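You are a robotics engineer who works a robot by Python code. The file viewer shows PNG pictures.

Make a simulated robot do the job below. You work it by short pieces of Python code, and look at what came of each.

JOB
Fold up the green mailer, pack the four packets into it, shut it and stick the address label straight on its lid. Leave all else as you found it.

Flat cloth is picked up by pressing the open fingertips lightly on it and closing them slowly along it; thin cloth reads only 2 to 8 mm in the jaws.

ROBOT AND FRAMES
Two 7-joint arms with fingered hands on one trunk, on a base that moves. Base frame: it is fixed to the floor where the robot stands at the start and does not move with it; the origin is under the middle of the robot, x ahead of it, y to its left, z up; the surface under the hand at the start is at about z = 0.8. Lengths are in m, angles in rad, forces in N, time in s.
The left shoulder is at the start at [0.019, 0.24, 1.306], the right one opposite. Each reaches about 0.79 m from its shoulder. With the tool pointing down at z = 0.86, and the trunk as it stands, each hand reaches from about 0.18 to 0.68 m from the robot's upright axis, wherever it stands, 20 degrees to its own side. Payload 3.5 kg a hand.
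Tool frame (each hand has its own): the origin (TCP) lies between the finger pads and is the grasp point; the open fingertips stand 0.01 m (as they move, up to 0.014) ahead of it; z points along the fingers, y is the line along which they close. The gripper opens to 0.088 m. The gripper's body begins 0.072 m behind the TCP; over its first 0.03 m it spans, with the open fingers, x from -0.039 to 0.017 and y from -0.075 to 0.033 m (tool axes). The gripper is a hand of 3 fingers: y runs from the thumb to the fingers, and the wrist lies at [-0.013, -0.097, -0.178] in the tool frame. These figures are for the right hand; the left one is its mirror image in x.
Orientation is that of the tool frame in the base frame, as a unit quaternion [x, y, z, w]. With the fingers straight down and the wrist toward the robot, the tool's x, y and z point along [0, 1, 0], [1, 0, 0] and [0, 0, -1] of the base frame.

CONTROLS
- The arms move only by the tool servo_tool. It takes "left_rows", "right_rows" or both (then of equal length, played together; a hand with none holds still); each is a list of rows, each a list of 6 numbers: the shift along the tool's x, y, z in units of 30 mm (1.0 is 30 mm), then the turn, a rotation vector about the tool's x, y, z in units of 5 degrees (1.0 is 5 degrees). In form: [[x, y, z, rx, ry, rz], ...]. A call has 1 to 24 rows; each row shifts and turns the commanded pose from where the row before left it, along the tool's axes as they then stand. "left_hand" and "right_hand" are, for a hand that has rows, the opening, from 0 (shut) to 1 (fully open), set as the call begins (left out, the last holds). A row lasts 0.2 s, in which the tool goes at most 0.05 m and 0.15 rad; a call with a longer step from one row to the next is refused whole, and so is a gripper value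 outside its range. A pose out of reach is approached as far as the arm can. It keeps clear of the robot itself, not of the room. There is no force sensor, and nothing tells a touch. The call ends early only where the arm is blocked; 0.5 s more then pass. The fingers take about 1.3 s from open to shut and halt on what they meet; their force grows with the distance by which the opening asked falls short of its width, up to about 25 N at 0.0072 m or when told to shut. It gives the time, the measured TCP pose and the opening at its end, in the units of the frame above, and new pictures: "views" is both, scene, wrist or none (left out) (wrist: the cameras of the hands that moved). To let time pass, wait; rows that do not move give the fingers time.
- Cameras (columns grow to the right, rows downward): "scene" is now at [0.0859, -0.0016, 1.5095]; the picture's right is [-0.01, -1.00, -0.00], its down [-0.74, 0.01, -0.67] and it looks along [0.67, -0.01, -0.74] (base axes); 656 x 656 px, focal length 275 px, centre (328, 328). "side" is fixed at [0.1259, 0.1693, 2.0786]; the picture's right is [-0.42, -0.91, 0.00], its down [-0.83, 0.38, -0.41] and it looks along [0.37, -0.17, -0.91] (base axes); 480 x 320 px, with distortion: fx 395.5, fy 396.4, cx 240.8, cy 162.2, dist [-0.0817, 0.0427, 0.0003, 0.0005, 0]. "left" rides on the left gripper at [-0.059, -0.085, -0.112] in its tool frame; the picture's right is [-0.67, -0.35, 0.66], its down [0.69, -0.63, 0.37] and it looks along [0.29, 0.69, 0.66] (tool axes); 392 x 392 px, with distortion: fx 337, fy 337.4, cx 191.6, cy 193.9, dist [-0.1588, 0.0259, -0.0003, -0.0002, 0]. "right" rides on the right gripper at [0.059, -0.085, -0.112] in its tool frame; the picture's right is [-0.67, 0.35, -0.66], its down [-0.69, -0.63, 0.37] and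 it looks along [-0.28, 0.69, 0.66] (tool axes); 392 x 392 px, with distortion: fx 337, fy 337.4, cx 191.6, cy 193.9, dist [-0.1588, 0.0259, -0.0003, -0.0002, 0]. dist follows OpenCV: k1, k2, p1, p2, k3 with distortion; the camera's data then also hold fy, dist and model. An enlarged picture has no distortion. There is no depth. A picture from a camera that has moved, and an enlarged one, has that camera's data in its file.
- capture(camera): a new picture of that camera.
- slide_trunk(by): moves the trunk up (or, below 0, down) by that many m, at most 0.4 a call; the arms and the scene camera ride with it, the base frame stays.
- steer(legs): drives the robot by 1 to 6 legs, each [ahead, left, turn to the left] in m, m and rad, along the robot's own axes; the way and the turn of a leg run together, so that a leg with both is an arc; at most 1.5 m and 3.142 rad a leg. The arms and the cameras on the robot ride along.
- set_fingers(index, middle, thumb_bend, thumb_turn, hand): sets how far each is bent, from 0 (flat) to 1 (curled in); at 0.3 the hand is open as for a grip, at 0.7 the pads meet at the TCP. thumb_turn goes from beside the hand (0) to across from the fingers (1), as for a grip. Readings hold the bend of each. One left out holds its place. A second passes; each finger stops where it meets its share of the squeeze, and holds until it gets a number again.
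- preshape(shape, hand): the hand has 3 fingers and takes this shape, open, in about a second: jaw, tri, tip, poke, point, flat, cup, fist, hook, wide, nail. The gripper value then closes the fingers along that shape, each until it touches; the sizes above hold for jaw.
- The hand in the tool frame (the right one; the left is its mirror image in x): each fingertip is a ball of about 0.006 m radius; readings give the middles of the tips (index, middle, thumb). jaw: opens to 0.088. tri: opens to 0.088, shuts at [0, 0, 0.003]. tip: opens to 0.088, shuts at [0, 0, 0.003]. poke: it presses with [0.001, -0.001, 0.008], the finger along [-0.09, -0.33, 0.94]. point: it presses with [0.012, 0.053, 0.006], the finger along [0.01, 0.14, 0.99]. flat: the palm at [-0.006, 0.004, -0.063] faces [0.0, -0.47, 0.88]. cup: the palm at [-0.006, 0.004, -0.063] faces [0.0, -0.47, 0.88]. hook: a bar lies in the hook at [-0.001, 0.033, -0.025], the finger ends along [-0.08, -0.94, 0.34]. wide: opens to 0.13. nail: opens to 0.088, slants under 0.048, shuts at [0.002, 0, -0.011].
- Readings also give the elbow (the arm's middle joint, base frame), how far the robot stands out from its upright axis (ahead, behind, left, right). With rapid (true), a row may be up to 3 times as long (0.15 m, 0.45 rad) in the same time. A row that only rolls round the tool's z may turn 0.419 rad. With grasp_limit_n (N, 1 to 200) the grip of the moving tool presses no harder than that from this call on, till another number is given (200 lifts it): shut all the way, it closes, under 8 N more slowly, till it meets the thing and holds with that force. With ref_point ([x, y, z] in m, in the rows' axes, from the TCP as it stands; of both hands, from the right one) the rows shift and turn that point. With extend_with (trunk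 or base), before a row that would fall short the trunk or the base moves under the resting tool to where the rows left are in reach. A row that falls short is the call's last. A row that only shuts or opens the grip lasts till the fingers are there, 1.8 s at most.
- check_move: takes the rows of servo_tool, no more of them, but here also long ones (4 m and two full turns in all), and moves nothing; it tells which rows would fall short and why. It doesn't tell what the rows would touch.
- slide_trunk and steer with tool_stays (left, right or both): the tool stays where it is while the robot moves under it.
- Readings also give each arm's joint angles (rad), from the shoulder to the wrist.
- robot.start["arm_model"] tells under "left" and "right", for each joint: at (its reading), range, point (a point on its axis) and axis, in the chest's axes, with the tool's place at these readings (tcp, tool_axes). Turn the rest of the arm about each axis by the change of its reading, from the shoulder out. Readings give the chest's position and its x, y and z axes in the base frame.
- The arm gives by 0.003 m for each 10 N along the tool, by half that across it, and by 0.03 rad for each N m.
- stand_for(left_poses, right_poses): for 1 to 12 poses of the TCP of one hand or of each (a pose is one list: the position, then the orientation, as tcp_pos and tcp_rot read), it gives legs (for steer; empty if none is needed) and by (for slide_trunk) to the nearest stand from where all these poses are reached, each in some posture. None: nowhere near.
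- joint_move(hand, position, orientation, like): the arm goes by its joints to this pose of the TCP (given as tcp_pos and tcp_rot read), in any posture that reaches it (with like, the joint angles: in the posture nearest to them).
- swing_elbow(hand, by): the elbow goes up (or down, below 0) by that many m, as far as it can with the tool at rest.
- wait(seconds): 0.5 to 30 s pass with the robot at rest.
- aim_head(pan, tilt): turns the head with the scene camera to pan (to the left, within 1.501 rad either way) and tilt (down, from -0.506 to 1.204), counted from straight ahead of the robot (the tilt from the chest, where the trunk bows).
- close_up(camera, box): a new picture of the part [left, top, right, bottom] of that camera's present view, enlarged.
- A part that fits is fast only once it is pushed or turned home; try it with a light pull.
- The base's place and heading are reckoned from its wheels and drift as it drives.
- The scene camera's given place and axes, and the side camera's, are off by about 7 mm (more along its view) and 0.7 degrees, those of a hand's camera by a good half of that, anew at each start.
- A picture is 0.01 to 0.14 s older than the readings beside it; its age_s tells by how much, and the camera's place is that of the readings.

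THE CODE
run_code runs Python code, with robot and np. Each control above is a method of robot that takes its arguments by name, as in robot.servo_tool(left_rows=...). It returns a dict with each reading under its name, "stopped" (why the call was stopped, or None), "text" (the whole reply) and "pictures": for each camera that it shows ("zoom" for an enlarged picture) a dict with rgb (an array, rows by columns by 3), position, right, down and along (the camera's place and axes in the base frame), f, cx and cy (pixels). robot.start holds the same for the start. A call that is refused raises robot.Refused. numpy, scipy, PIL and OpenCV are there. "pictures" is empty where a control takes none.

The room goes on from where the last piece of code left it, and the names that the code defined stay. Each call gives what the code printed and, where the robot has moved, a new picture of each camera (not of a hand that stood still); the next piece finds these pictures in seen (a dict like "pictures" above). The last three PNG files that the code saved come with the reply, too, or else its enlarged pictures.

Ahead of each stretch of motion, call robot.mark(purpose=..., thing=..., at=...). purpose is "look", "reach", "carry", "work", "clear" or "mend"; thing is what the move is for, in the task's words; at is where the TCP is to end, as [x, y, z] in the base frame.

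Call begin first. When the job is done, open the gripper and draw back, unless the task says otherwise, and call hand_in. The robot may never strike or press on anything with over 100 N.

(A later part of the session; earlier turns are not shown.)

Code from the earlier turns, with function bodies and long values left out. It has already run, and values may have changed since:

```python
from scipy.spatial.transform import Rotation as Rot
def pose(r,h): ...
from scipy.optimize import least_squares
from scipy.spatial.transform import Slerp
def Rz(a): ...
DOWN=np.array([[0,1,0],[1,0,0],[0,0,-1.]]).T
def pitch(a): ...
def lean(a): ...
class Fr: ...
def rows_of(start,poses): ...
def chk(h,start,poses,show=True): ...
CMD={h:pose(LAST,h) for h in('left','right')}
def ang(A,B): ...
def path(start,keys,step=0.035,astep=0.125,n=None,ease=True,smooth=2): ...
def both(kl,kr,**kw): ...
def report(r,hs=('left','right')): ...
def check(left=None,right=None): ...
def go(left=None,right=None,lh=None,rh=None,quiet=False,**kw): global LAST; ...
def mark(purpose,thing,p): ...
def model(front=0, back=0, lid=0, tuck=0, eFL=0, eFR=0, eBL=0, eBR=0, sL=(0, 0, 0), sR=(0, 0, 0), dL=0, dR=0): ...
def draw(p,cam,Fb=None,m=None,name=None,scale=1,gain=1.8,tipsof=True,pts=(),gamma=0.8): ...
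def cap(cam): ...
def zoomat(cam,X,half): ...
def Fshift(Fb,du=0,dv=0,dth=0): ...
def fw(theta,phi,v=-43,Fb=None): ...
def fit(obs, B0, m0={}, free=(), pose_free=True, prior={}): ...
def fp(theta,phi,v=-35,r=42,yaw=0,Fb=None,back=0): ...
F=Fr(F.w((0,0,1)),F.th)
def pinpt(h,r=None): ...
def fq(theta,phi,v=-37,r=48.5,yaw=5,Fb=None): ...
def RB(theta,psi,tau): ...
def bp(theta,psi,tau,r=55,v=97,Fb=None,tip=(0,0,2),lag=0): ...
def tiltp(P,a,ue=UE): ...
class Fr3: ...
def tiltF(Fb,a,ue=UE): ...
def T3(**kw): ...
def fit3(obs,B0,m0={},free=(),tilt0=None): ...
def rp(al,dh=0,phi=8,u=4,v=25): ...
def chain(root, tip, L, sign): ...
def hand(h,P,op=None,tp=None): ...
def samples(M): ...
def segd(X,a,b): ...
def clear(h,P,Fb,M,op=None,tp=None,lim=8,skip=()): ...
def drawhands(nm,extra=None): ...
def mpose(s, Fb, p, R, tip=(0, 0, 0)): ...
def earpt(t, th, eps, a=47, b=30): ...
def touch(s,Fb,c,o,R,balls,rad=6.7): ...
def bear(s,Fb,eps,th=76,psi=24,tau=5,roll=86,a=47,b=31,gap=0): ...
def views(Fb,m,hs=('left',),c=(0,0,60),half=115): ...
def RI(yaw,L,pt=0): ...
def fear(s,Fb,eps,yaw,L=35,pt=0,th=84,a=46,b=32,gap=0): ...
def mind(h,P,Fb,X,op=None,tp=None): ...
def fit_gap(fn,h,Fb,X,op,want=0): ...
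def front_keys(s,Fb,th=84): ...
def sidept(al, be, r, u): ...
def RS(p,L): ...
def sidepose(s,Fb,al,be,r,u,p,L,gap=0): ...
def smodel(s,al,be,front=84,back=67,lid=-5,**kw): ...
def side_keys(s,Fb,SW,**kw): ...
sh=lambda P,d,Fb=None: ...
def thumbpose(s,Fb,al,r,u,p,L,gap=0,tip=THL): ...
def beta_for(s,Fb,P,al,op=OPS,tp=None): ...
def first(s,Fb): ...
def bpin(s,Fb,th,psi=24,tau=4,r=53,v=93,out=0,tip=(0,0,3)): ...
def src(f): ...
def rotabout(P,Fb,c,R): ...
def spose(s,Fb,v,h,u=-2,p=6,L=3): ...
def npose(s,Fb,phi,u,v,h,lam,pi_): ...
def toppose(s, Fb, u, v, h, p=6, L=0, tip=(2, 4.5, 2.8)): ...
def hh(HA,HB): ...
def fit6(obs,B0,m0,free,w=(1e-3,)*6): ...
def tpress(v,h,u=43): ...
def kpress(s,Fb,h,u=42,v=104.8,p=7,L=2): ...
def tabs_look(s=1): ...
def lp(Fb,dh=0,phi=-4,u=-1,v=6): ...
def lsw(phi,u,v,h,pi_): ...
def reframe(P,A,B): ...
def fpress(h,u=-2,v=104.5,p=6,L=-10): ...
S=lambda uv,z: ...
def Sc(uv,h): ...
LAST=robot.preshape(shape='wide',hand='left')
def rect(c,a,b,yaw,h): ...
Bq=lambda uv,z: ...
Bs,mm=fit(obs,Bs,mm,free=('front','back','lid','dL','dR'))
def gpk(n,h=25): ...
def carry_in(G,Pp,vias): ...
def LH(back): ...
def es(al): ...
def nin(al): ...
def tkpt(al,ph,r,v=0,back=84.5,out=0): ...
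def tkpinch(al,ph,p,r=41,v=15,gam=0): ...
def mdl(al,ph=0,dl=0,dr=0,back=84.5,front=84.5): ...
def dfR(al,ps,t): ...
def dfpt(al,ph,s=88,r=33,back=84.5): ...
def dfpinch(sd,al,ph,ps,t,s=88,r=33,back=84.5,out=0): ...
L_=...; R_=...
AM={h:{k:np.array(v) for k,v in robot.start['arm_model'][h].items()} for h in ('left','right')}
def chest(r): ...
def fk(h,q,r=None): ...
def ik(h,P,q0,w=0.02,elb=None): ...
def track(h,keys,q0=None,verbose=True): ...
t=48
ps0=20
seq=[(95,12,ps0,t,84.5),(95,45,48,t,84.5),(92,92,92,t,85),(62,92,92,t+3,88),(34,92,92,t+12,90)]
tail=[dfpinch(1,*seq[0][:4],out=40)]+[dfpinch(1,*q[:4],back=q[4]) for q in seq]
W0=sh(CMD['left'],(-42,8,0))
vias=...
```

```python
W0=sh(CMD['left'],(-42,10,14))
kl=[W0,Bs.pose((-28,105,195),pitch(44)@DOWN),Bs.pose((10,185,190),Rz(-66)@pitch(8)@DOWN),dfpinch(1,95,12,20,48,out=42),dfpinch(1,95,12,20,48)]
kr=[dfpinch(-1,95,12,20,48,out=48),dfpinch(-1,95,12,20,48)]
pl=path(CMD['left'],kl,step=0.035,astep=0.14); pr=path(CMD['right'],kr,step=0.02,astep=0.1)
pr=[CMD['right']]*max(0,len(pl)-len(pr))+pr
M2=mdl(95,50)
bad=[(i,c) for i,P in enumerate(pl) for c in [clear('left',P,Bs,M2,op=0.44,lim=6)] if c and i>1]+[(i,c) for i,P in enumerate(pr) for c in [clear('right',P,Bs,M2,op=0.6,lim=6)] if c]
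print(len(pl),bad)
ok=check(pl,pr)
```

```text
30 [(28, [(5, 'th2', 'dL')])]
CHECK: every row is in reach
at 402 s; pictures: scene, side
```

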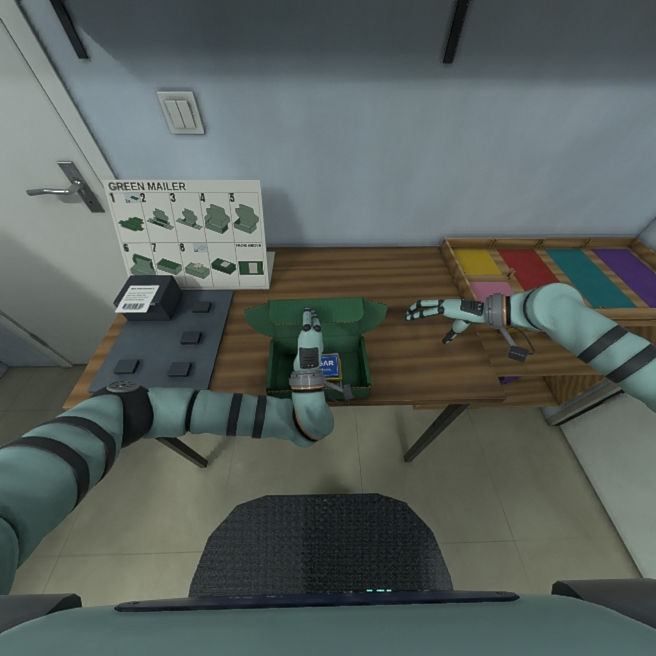

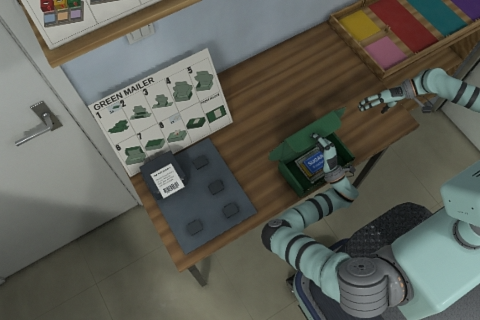

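```python
DL0,DR0=dfpinch(1,95,12,20,48),dfpinch(-1,95,12,20,48)
kl=[W0,Bs.pose((-28,105,195),pitch(44)@DOWN),Bs.pose((15,185,190),Rz(-66)@pitch(8)@DOWN),sh(DL0,(3,32,20),Bs)]
kr=[sh(DR0,(3,-32,20),Bs)]
pl=path(CMD['left'],kl,step=0.038,astep=0.145); pr=path(CMD['right'],kr,step=0.02,astep=0.1)
pr=[CMD['right']]*max(0,len(pl)-len(pr))+pr; print(len(pl))
mark('clear','tuck flap',W0)
go([CMD['left']],None,lh=0.37,quiet=True)
mark('reach','dust flaps of the lid',DL0)
go(pl,pr,rh=0.55)
for h in ('left','right'): print(h,np.round(LAST[h+'_joint angles'],2))
draw(cap('left'),'left',Bs,M2,'a',2.5,1.8)
draw(zoomat('scene',Bs.w((20,0,110)),100),'scene',Bs,M2,'b',1.6,gain=1.8)
draw(cap('right'),'right',Bs,M2,'c',2.5,2)
```

```text
28
left tcp [ 52.9 163.5 176.3] err [ 0.3 -0.4  0.9] rot [ 0.  -0.   0.1] w 0.0487 tips [[24.1, 153.3, 173.2], [29.2, 143.5, 182.8], [81.8, 173.6, 170.9]] elb [-166.  391.  318.]
right tcp [  65.4 -168.1  176.2] err [-1.1  0.4  0.8] rot [ 0.1 -0.  -0.1] w 0.0486 tips [[35.6, -160.4, 173.7], [37.9, -150.7, 180.9], [95.3, -175.5, 171.8]] elb [-146. -367.  308.]
left [ 1.03  0.83 -0.76  1.15  2.85 -2.06 -1.79]
right [ 1.1   0.66 -0.67  0.94  2.87 -2.32 -1.7 ]
at 413 s; pictures: scene, right, left, side, a.png, b.png, c.png
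```

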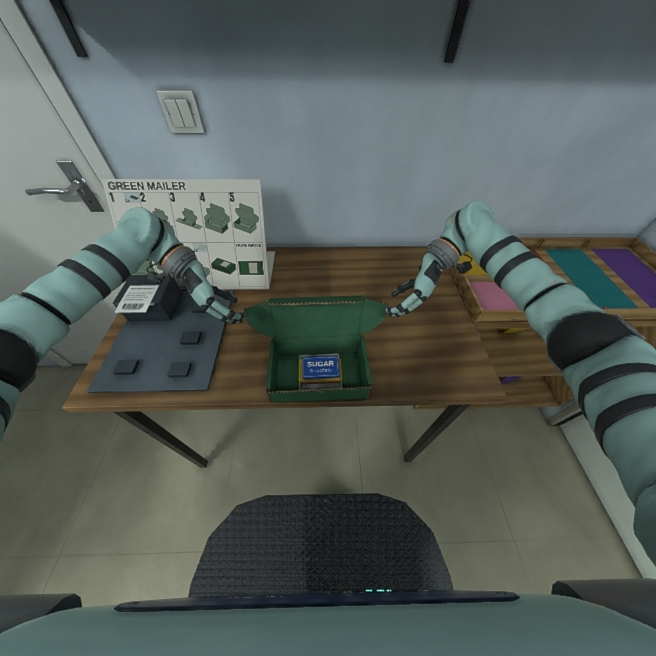

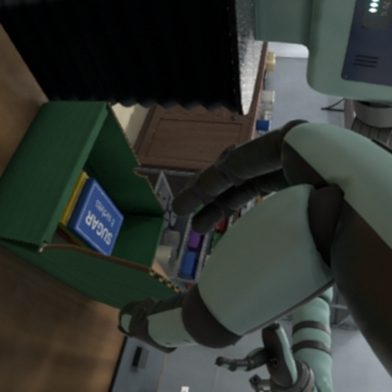

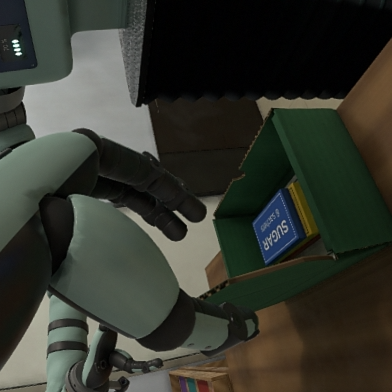

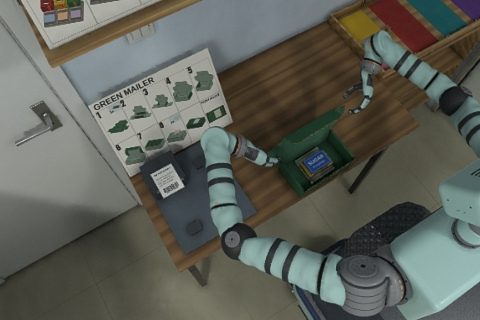

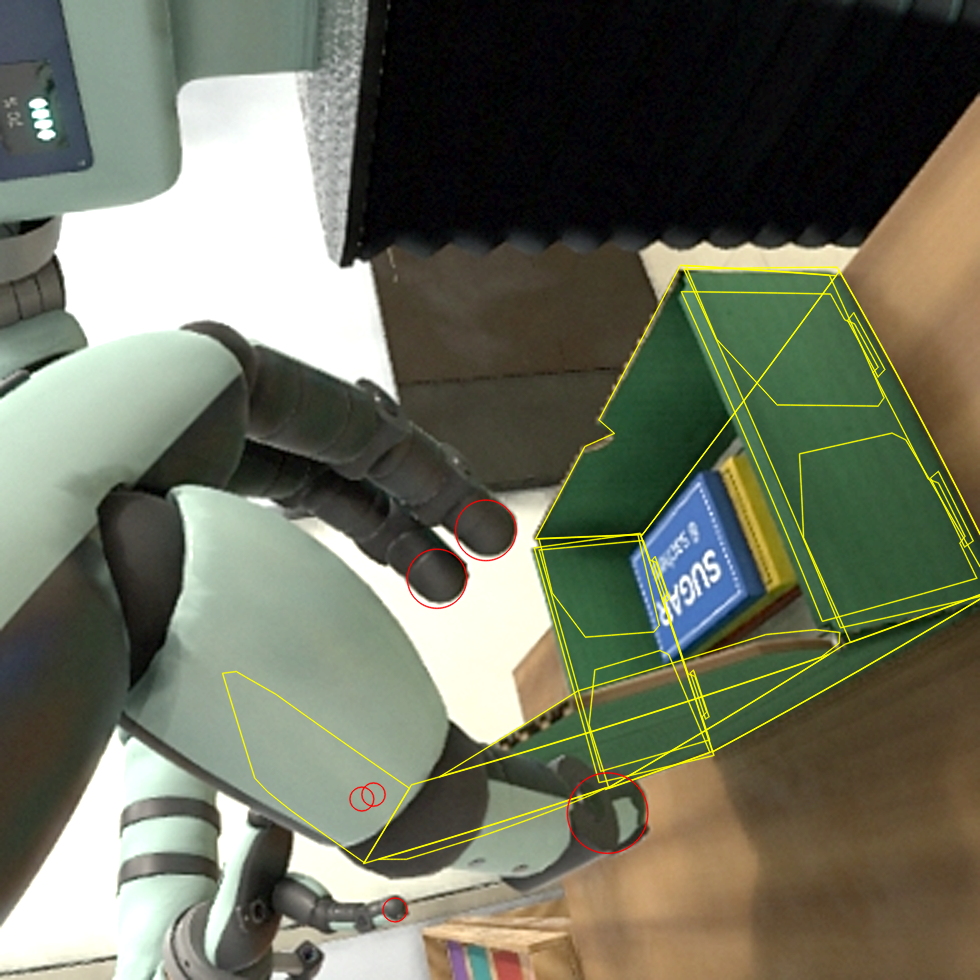

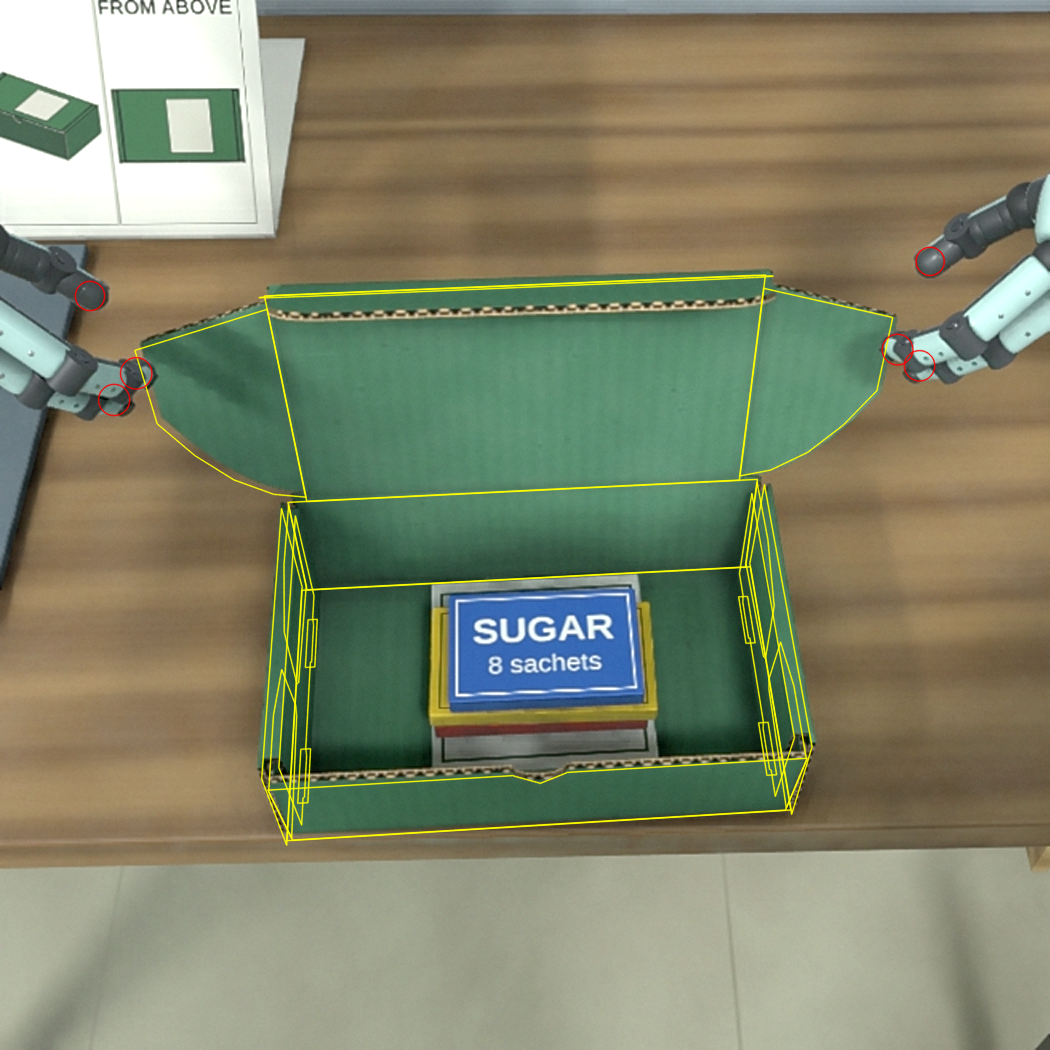

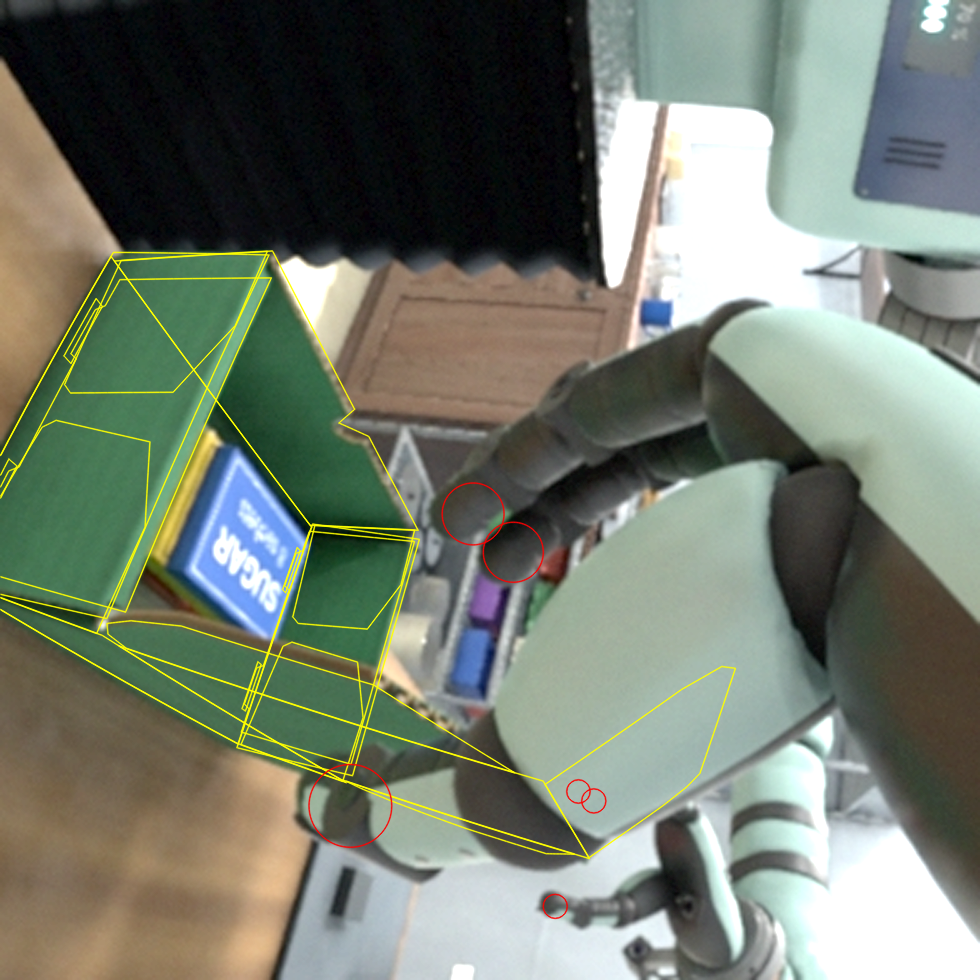

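```python
draw(zoomat('scene',Bs.w((20,0,85)),76),'scene',None,None,'b',1.6,gain=2.0,tipsof=False)
draw(zoomat('left',Bs.w((20,60,70)),110),'left',None,None,'a',2.5,2.5,tipsof=False)
draw(zoomat('right',Bs.w((20,-60,70)),110),'right',None,None,'c',2.5,2.2,tipsof=False)
```

```text
at 413 s; pictures: b.png, a.png, c.png
```

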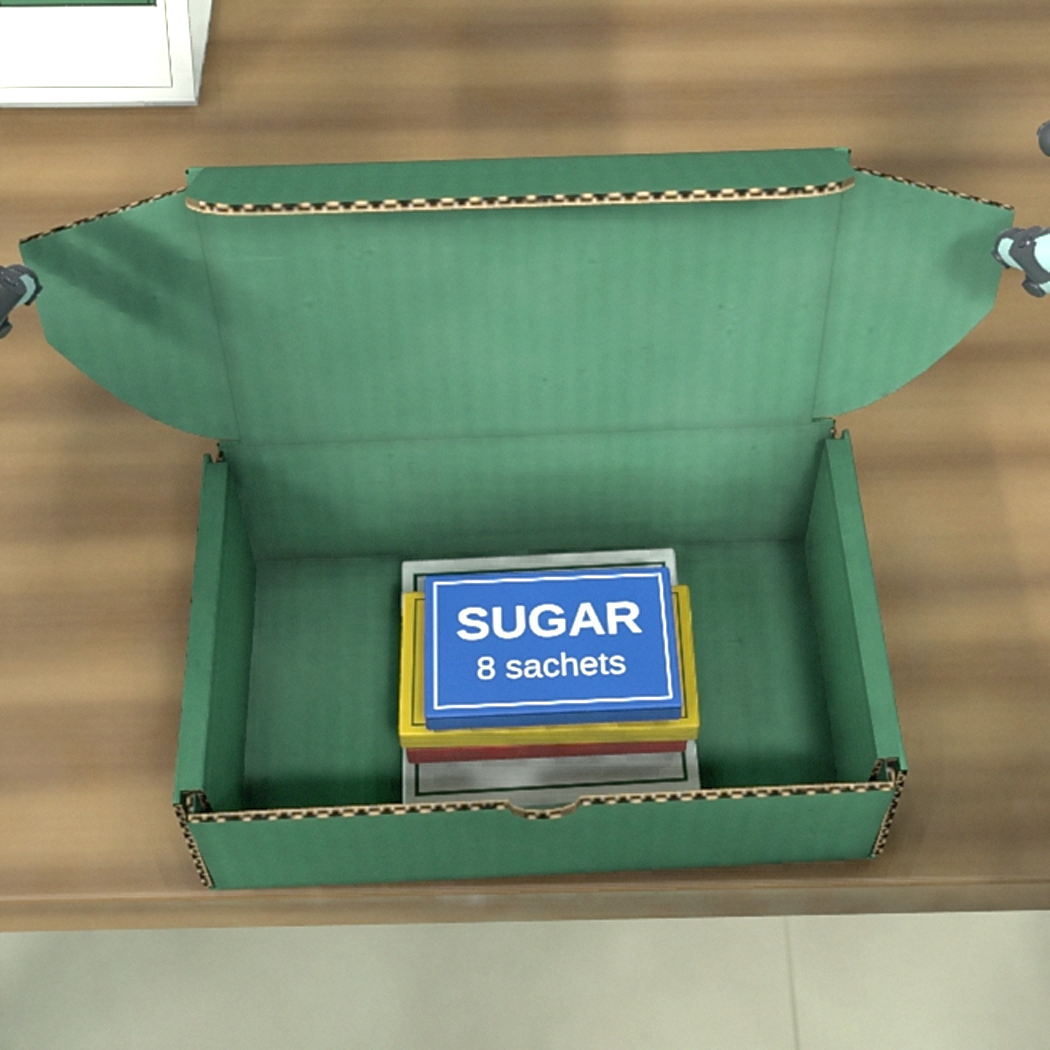

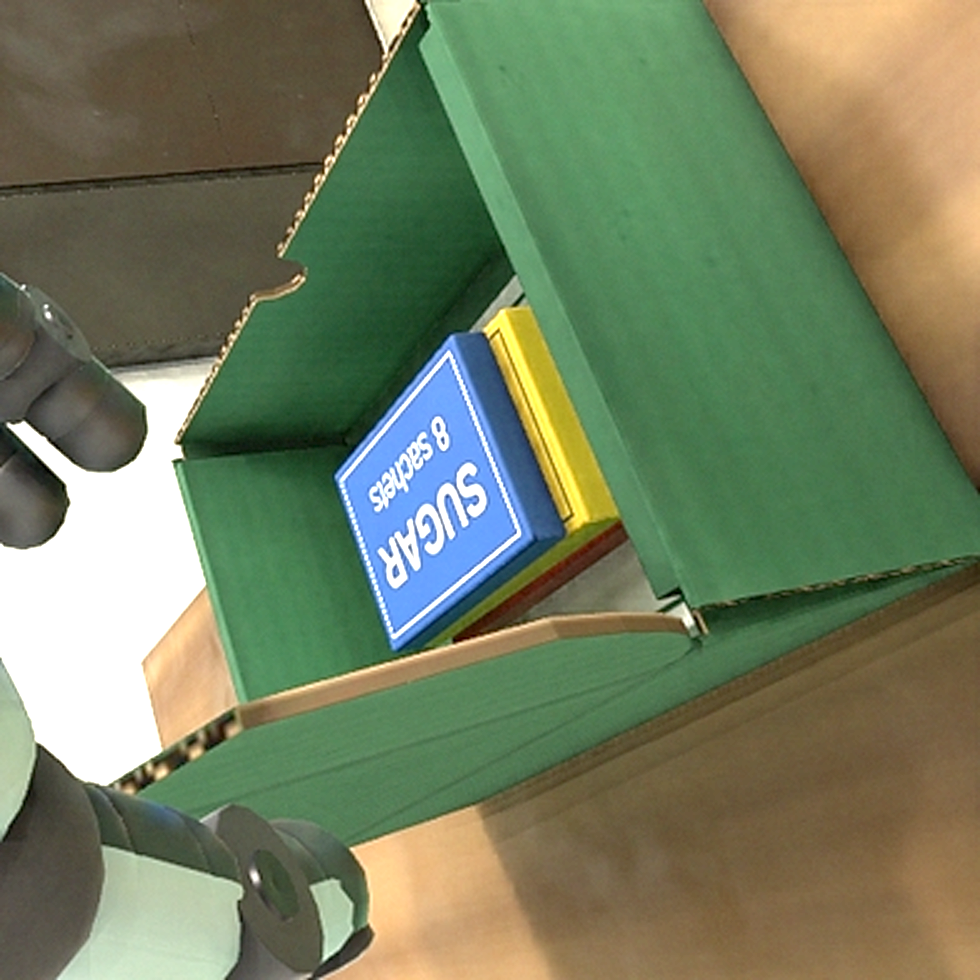

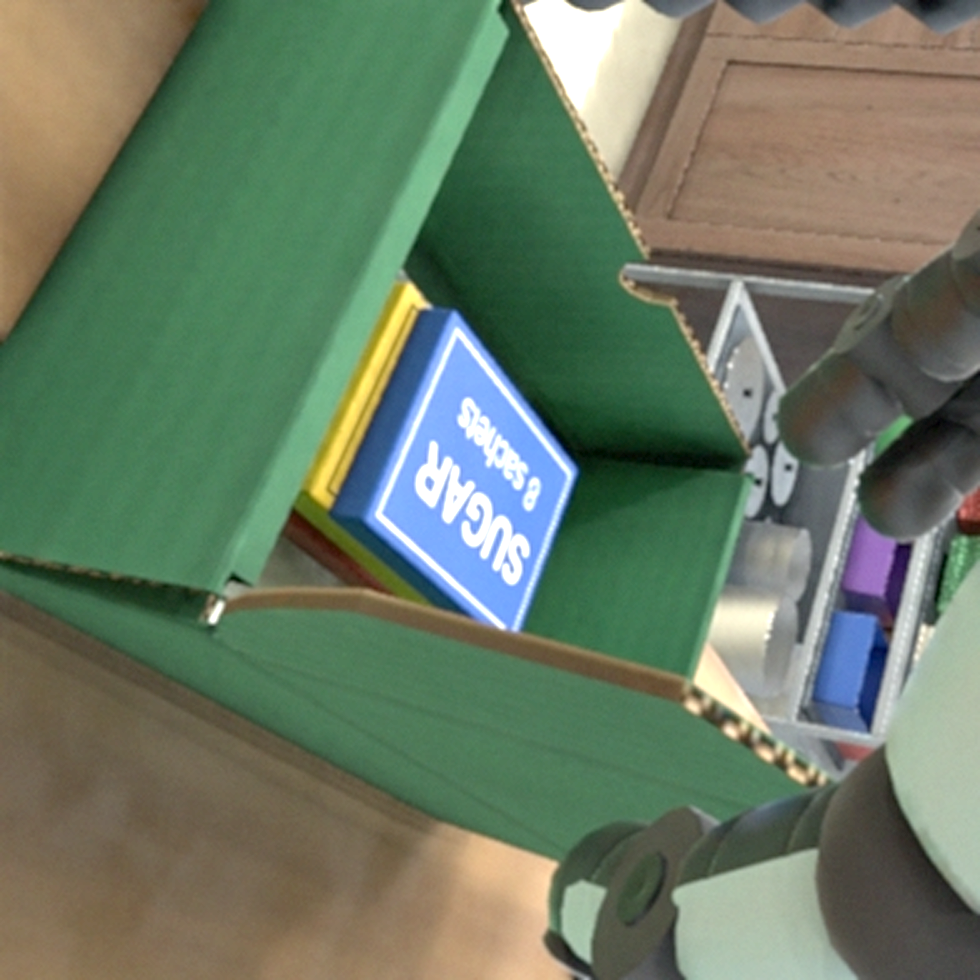

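```python
mm=dict(mm,tuck=60)
obs=[('b',(190,819),'front',5),('b',(893,786),'front',1),('b',(507,804),'front',4),('b',(581,801),'front',2),
('b',(177,806),'oL',3),('b',(905,771),'oR',3),('b',(218,442),'back',2),('b',(833,419),'back',1),('b',(186,170),'lid',2),('b',(851,150),'lid',1),('b',(20,242),'dL',5),('b',(1013,207),'dR',5),
('b',(237,209),'tuck',4),('b',(806,190),'tuck',3),
('a',(240,715),'dL',5),('a',(552,626),'dL',4),('a',(180,442),'front',1),('a',(280,255),'front',4),('a',(254,297),'front',2),('a',(706,630),'back',2),
('c',(686,692),'dR',5),('c',(372,602),'dR',4),('c',(748,455),'front',5),('c',(646,254),'front',2),('c',(671,303),'front',4),('c',(204,621),'back',1)]
Bs,mm=fit(obs,Bs,mm,free=('front','back','lid','dL','dR','tuck')); MM=model(**mm)
X=T3(b=(434,710),a=(450,352),c=(572,470)); print(Bs.b(X))
```

```text
box in F [-10.6  -6.1   0. ] yaw 1.72 {'front': np.float64(83.9), 'back': np.float64(86.0), 'lid': np.float64(-1.9), 'tuck': np.float64(60.5), 'eFL': np.int64(90), 'eFR': np.int64(90), 'eBL': np.int64(90), 'eBR': np.int64(90), 'sL': array([90, 90, 90]), 'sR': array([90, 90, 90]), 'dL': np.float64(2.3), 'dR': np.float64(1.6)} res [[-0.7, 0.8], [0.9, 0.5], [0.5, 0.7], [-0.0, 0.5], [0.9, -0.3], [-0.8, -0.2], [0.2, 1.9], [1.0, 1.5], [1.0, 0.6], [-1.4, 0.0], [-0.4, 1.7], [0.6, 1.4], [1.7, -0.1], [-1.8, -0.1], [1.0, 0.6], [1.2, -0.3], [-0.1, 1.5], [1.5, 0.5], [2.2, 0.7], [0.1, 2.2], [-0.4, 0.5], [-1.9, -0.6], [2.7, 0.8], [1.3, 0.4], [1.0, -0.6], [0.9, 1.0]]
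[-37.1  27.1  42.5] [1.1 0.7 1.2]
[-25.4746  33.9925  42.474 ]
at 413 s; pictures: none, as the robot has not moved
```

```python
BK=86
DL0,DR0=dfpinch(1,96,10,20,48,back=BK),dfpinch(-1,96,10,20,48,back=BK)
pl,pr=both([DL0],[DR0],step=0.014)
go(pl,pr,quiet=True)
go([DL0],[DR0],lh=0.0,rh=0.0,grasp_limit_n=7)
M2=mdl(96,60,10,10,BK,84)
draw(cap('left'),'left',Bs,M2,'a',2.5,1.8)
draw(zoomat('scene',Bs.w((20,0,110)),100),'scene',Bs,M2,'b',1.6,gain=1.8)
draw(cap('right'),'right',Bs,M2,'c',2.5,2)
```

```text
left tcp [ 54.8 131.4 155.9] err [-1.8  0.8  0.5] rot [-0.1  0.3  0.2] w 0.0011 tips [[51.4, 131.5, 151.6], [52.7, 121.3, 159.9], [63.2, 133.7, 153.2]] elb [-155.  369.  303.]
right tcp [  62.4 -139.   154.8] err [-2.3 -0.5 -0.6] rot [0.2 0.1 0.1] w 0.0001 tips [[60.5, -140.9, 149.5], [59.9, -129.3, 158.2], [71.7, -139.5, 151.1]] elb [-144. -350.  295.]
at 418 s; pictures: scene, right, left, side, a.png, b.png, c.png
```

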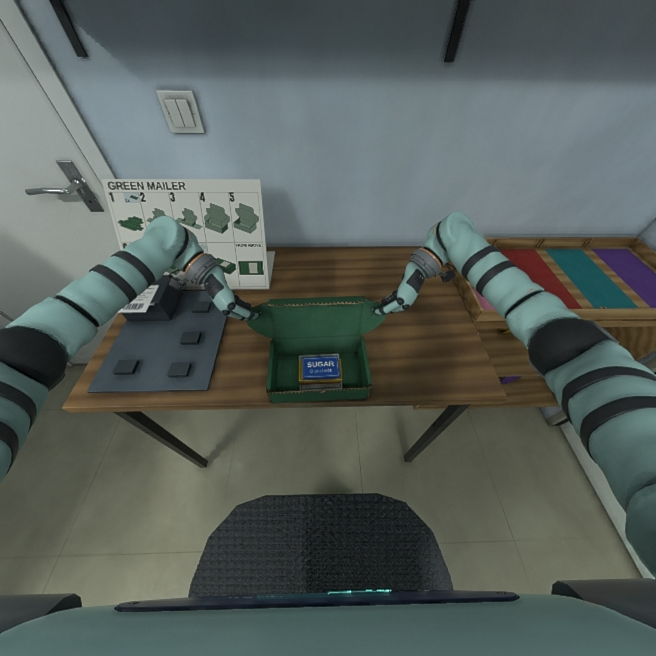

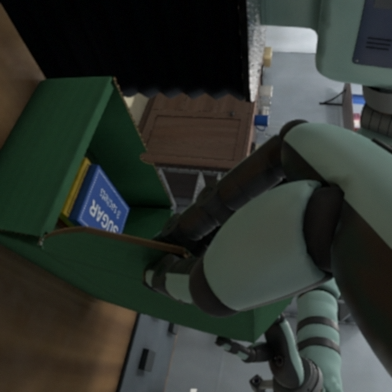

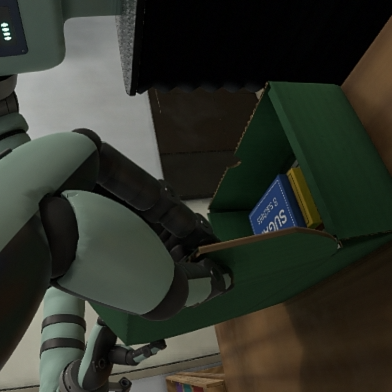

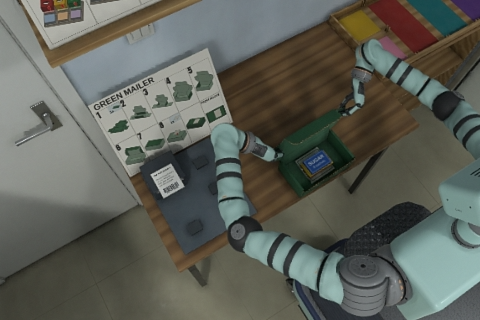

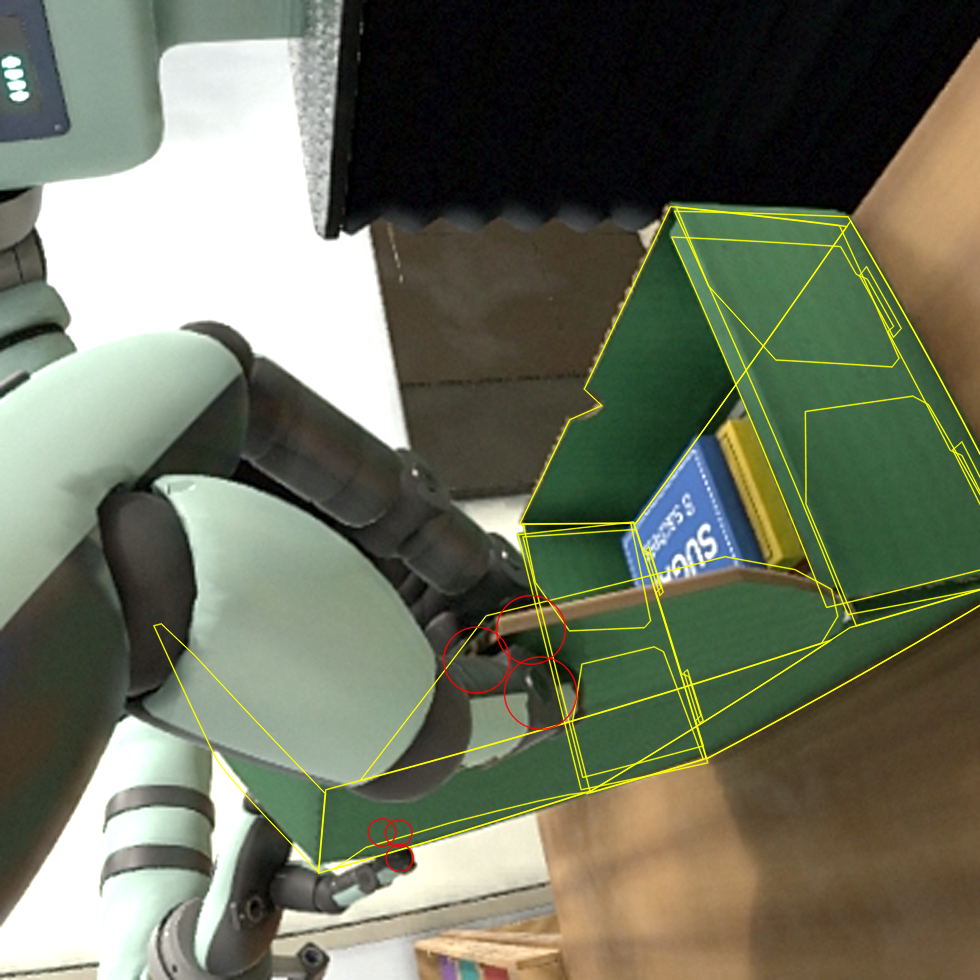

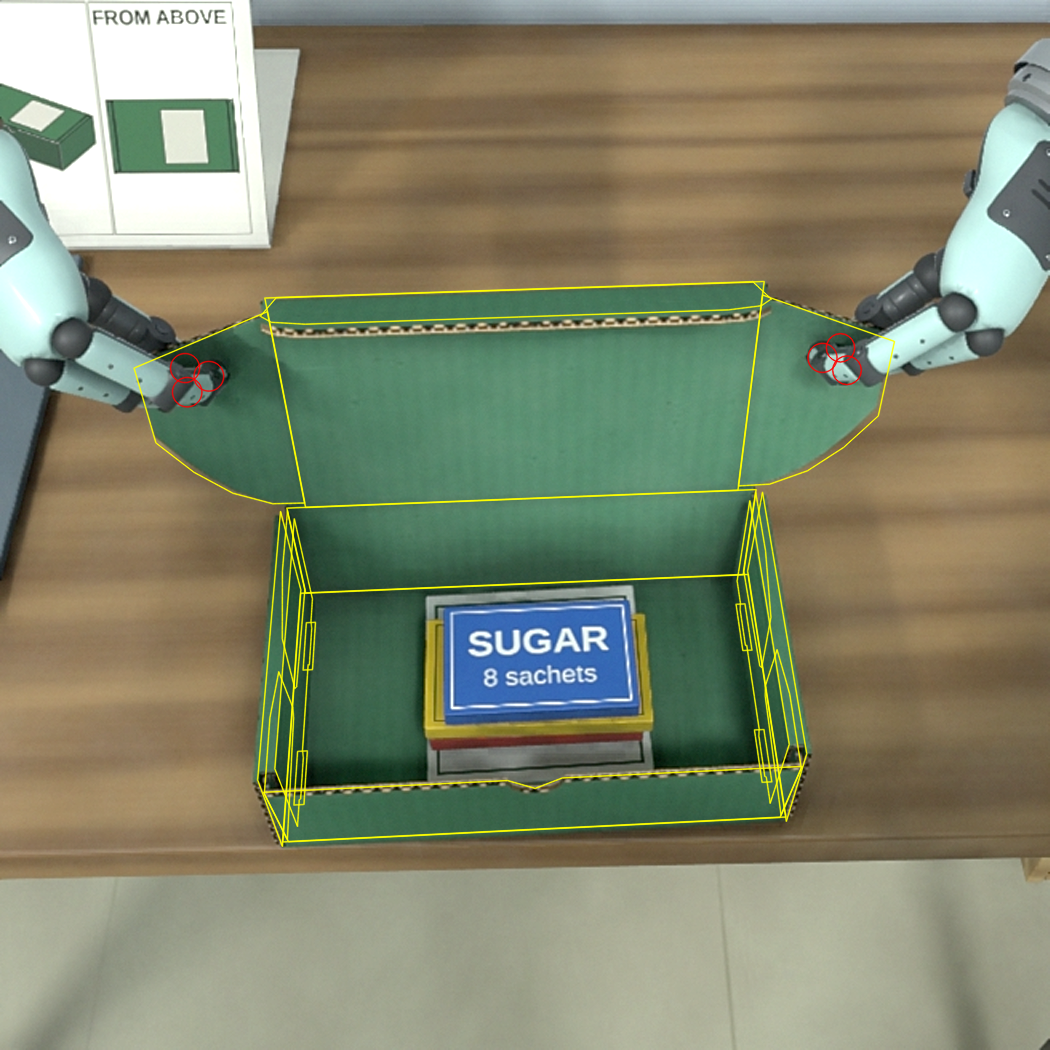

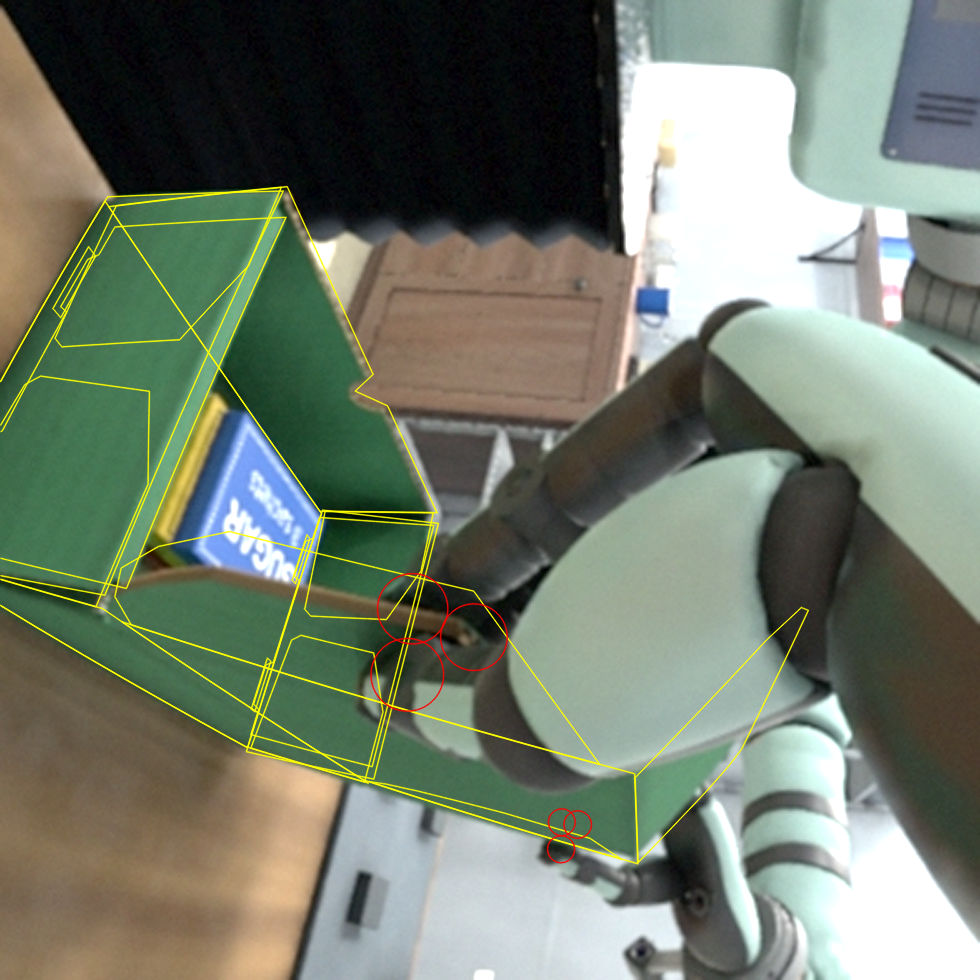

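```python
steps=[(96,14,24),(96,22,31),(95.5,30,38),(95,38,45),(94.5,46,52),(94,54,59),(93.5,62,66),(93,70,73),(92.5,78,80),(92,86,87),(91.5,91,91),(91,93,93)]
pl=[dfpinch(1,a,p,s_,48,back=BK) for a,p,s_ in steps]; pr=[dfpinch(-1,a,p,s_,48,back=BK) for a,p,s_ in steps]
mark('work','dust flaps: fold them in',pl[-1])
go(pl,pr)
M2=mdl(91,60,93,93,BK,84)
for h in ('left','right'): print(h,np.round(LAST[h+'_joint angles'],2))
draw(cap('left'),'left',Bs,M2,'a',2.5,1.8)
draw(zoomat('scene',Bs.w((20,0,110)),90),'scene',Bs,M2,'b',1.6,gain=1.8)
draw(cap('right'),'right',Bs,M2,'c',2.5,2)
```

```text
left tcp [ 20.5  92.8 157.8] err [-0.3  0.3  2. ] rot [-0.4 -0.2  0.1] w 0.0 tips [[18.5, 90.7, 152.2], [30.8, 89.1, 162.3], [21.5, 102.8, 155.2]] elb [-242.  423.  243.]
right tcp [  27.9 -103.9  157.9] err [ 1.2 -1.3  2.1] rot [0.5 0.1 0. ] w 0.0001 tips [[26.0, -102.2, 151.6], [37.1, -99.9, 162.2], [29.6, -113.7, 155.9]] elb [-254. -407.  194.]
left [ 0.64  0.85 -0.69  2.15  1.02 -1.13 -0.24]
right [ 0.56  0.65 -0.52  2.08  1.15 -1.28 -0.48]
at 420 s; pictures: scene, right, left, side, a.png, b.png, c.png
```

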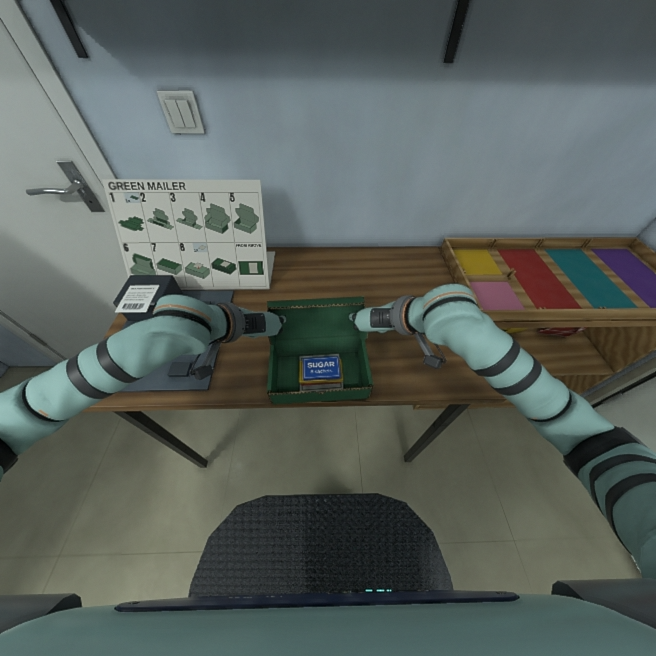

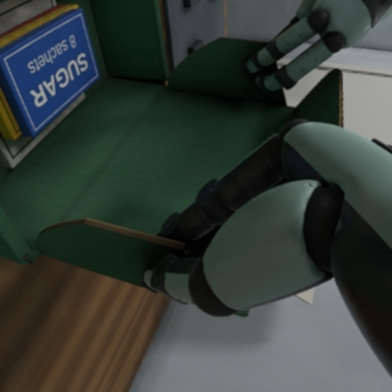

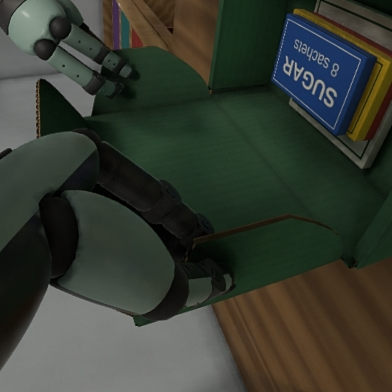

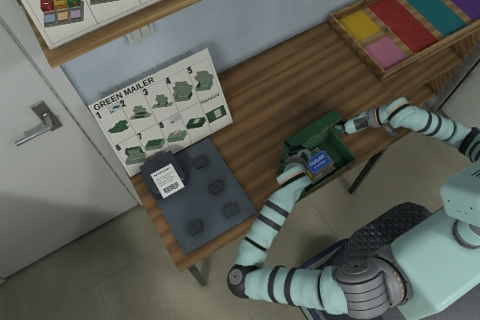

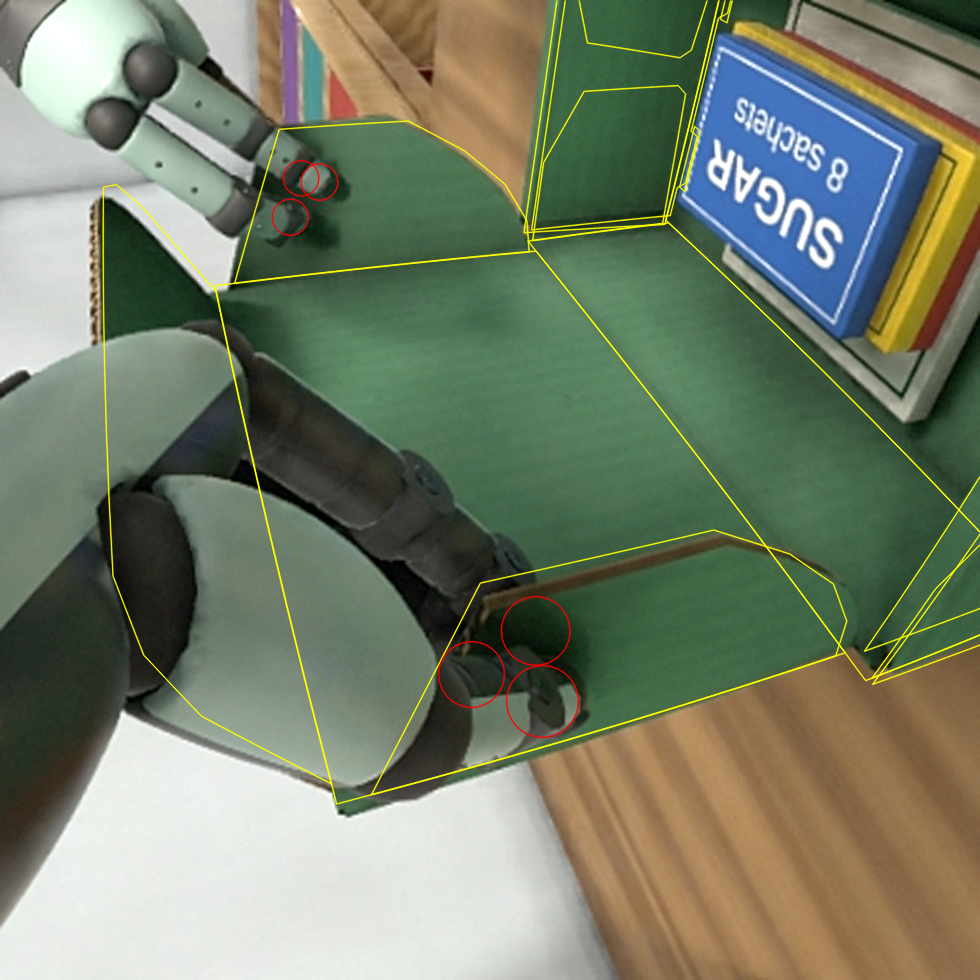

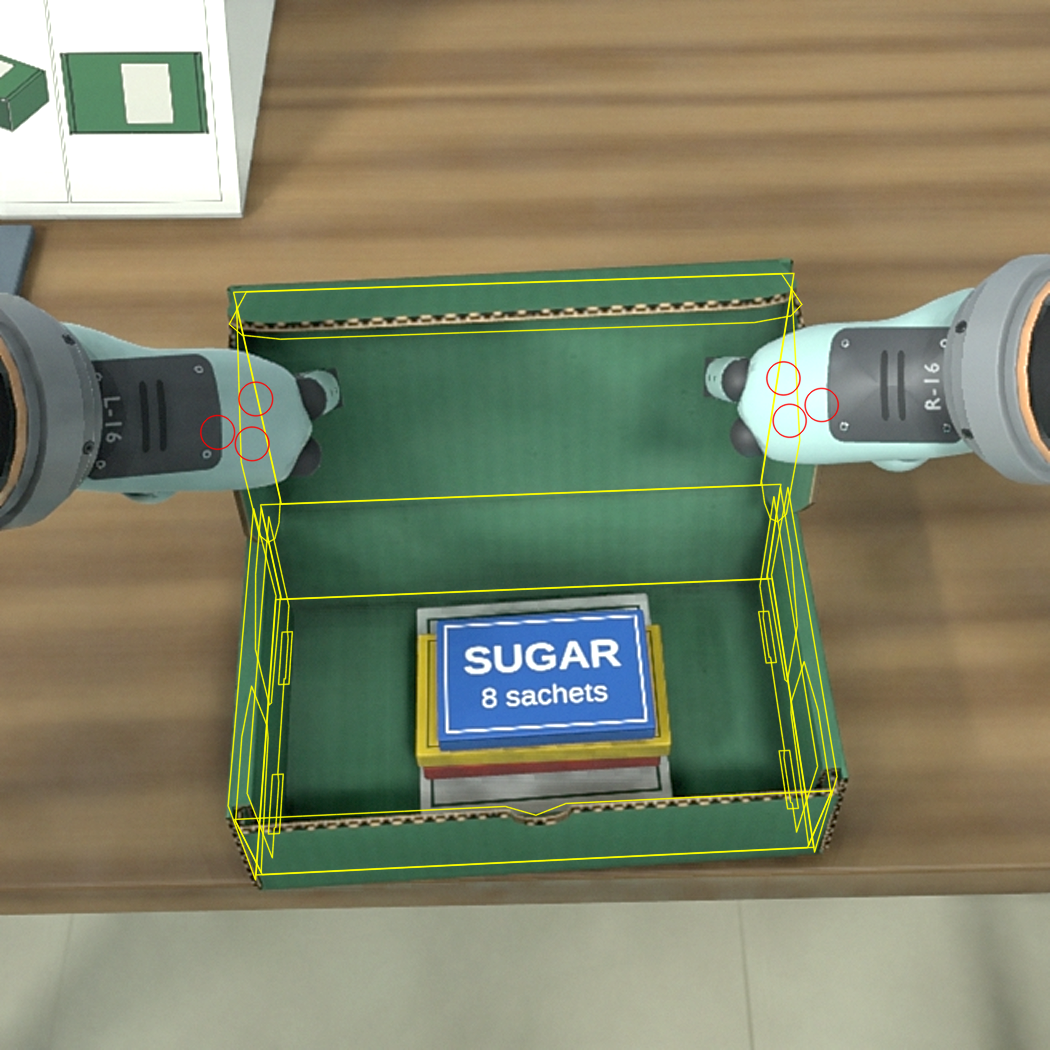

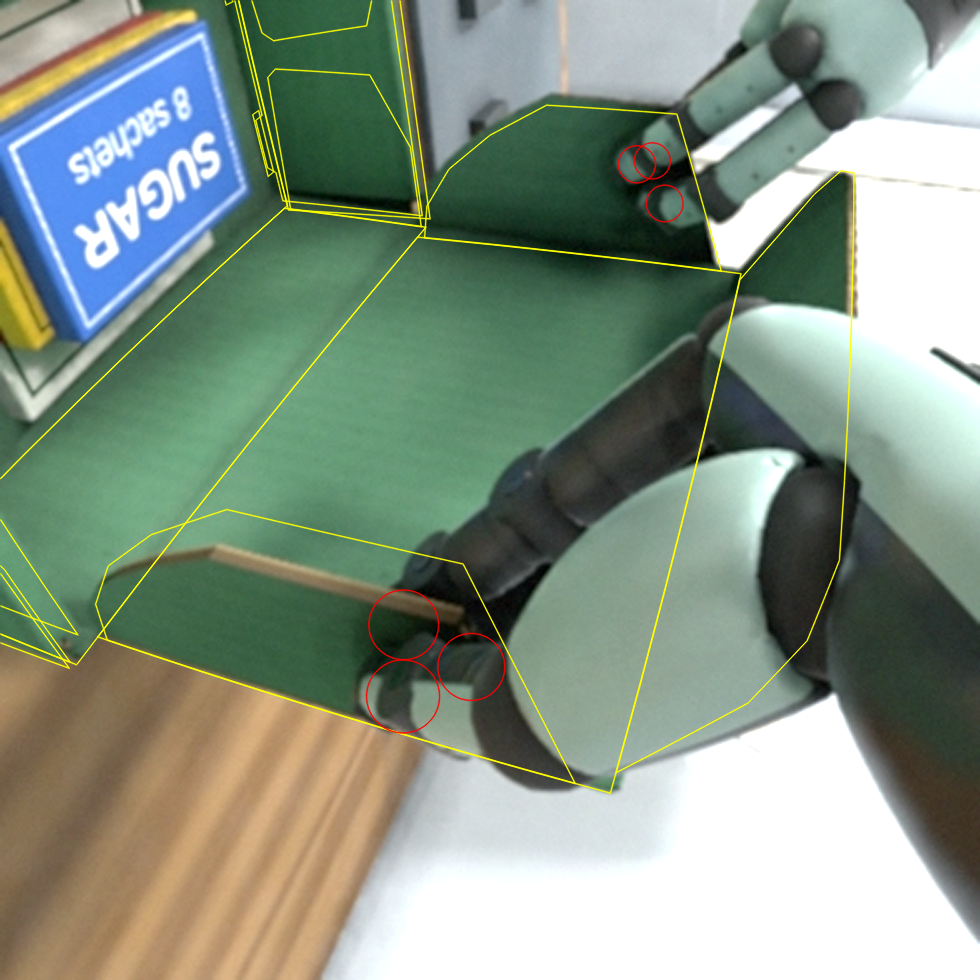

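```python
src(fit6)
draw(zoomat('scene',Bs.w((10,0,85)),70),'scene',None,None,'b',1.6,gain=2.0,tipsof=False)
draw(cap('left'),'left',None,None,'a',2.5,2.6,tipsof=False)
draw(cap('right'),'right',None,None,'c',2.5,2.6,tipsof=False)
```

```text
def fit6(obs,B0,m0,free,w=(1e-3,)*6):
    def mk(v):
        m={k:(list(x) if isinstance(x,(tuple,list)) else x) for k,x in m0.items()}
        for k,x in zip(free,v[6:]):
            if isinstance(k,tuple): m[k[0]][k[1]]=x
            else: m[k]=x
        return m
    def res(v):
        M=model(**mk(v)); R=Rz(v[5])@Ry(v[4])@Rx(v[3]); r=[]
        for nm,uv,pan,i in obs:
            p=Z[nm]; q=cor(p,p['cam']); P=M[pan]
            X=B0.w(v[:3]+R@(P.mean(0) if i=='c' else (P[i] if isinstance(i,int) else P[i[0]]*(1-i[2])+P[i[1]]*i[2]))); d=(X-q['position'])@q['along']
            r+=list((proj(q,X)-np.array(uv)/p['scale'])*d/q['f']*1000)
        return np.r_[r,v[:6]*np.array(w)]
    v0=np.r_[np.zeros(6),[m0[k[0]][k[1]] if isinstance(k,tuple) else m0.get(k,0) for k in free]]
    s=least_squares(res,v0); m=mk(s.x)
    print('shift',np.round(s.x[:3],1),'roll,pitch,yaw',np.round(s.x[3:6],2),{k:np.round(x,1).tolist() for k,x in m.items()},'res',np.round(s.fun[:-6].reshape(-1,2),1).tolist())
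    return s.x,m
at 420 s; pictures: b.png, a.png, c.png
```

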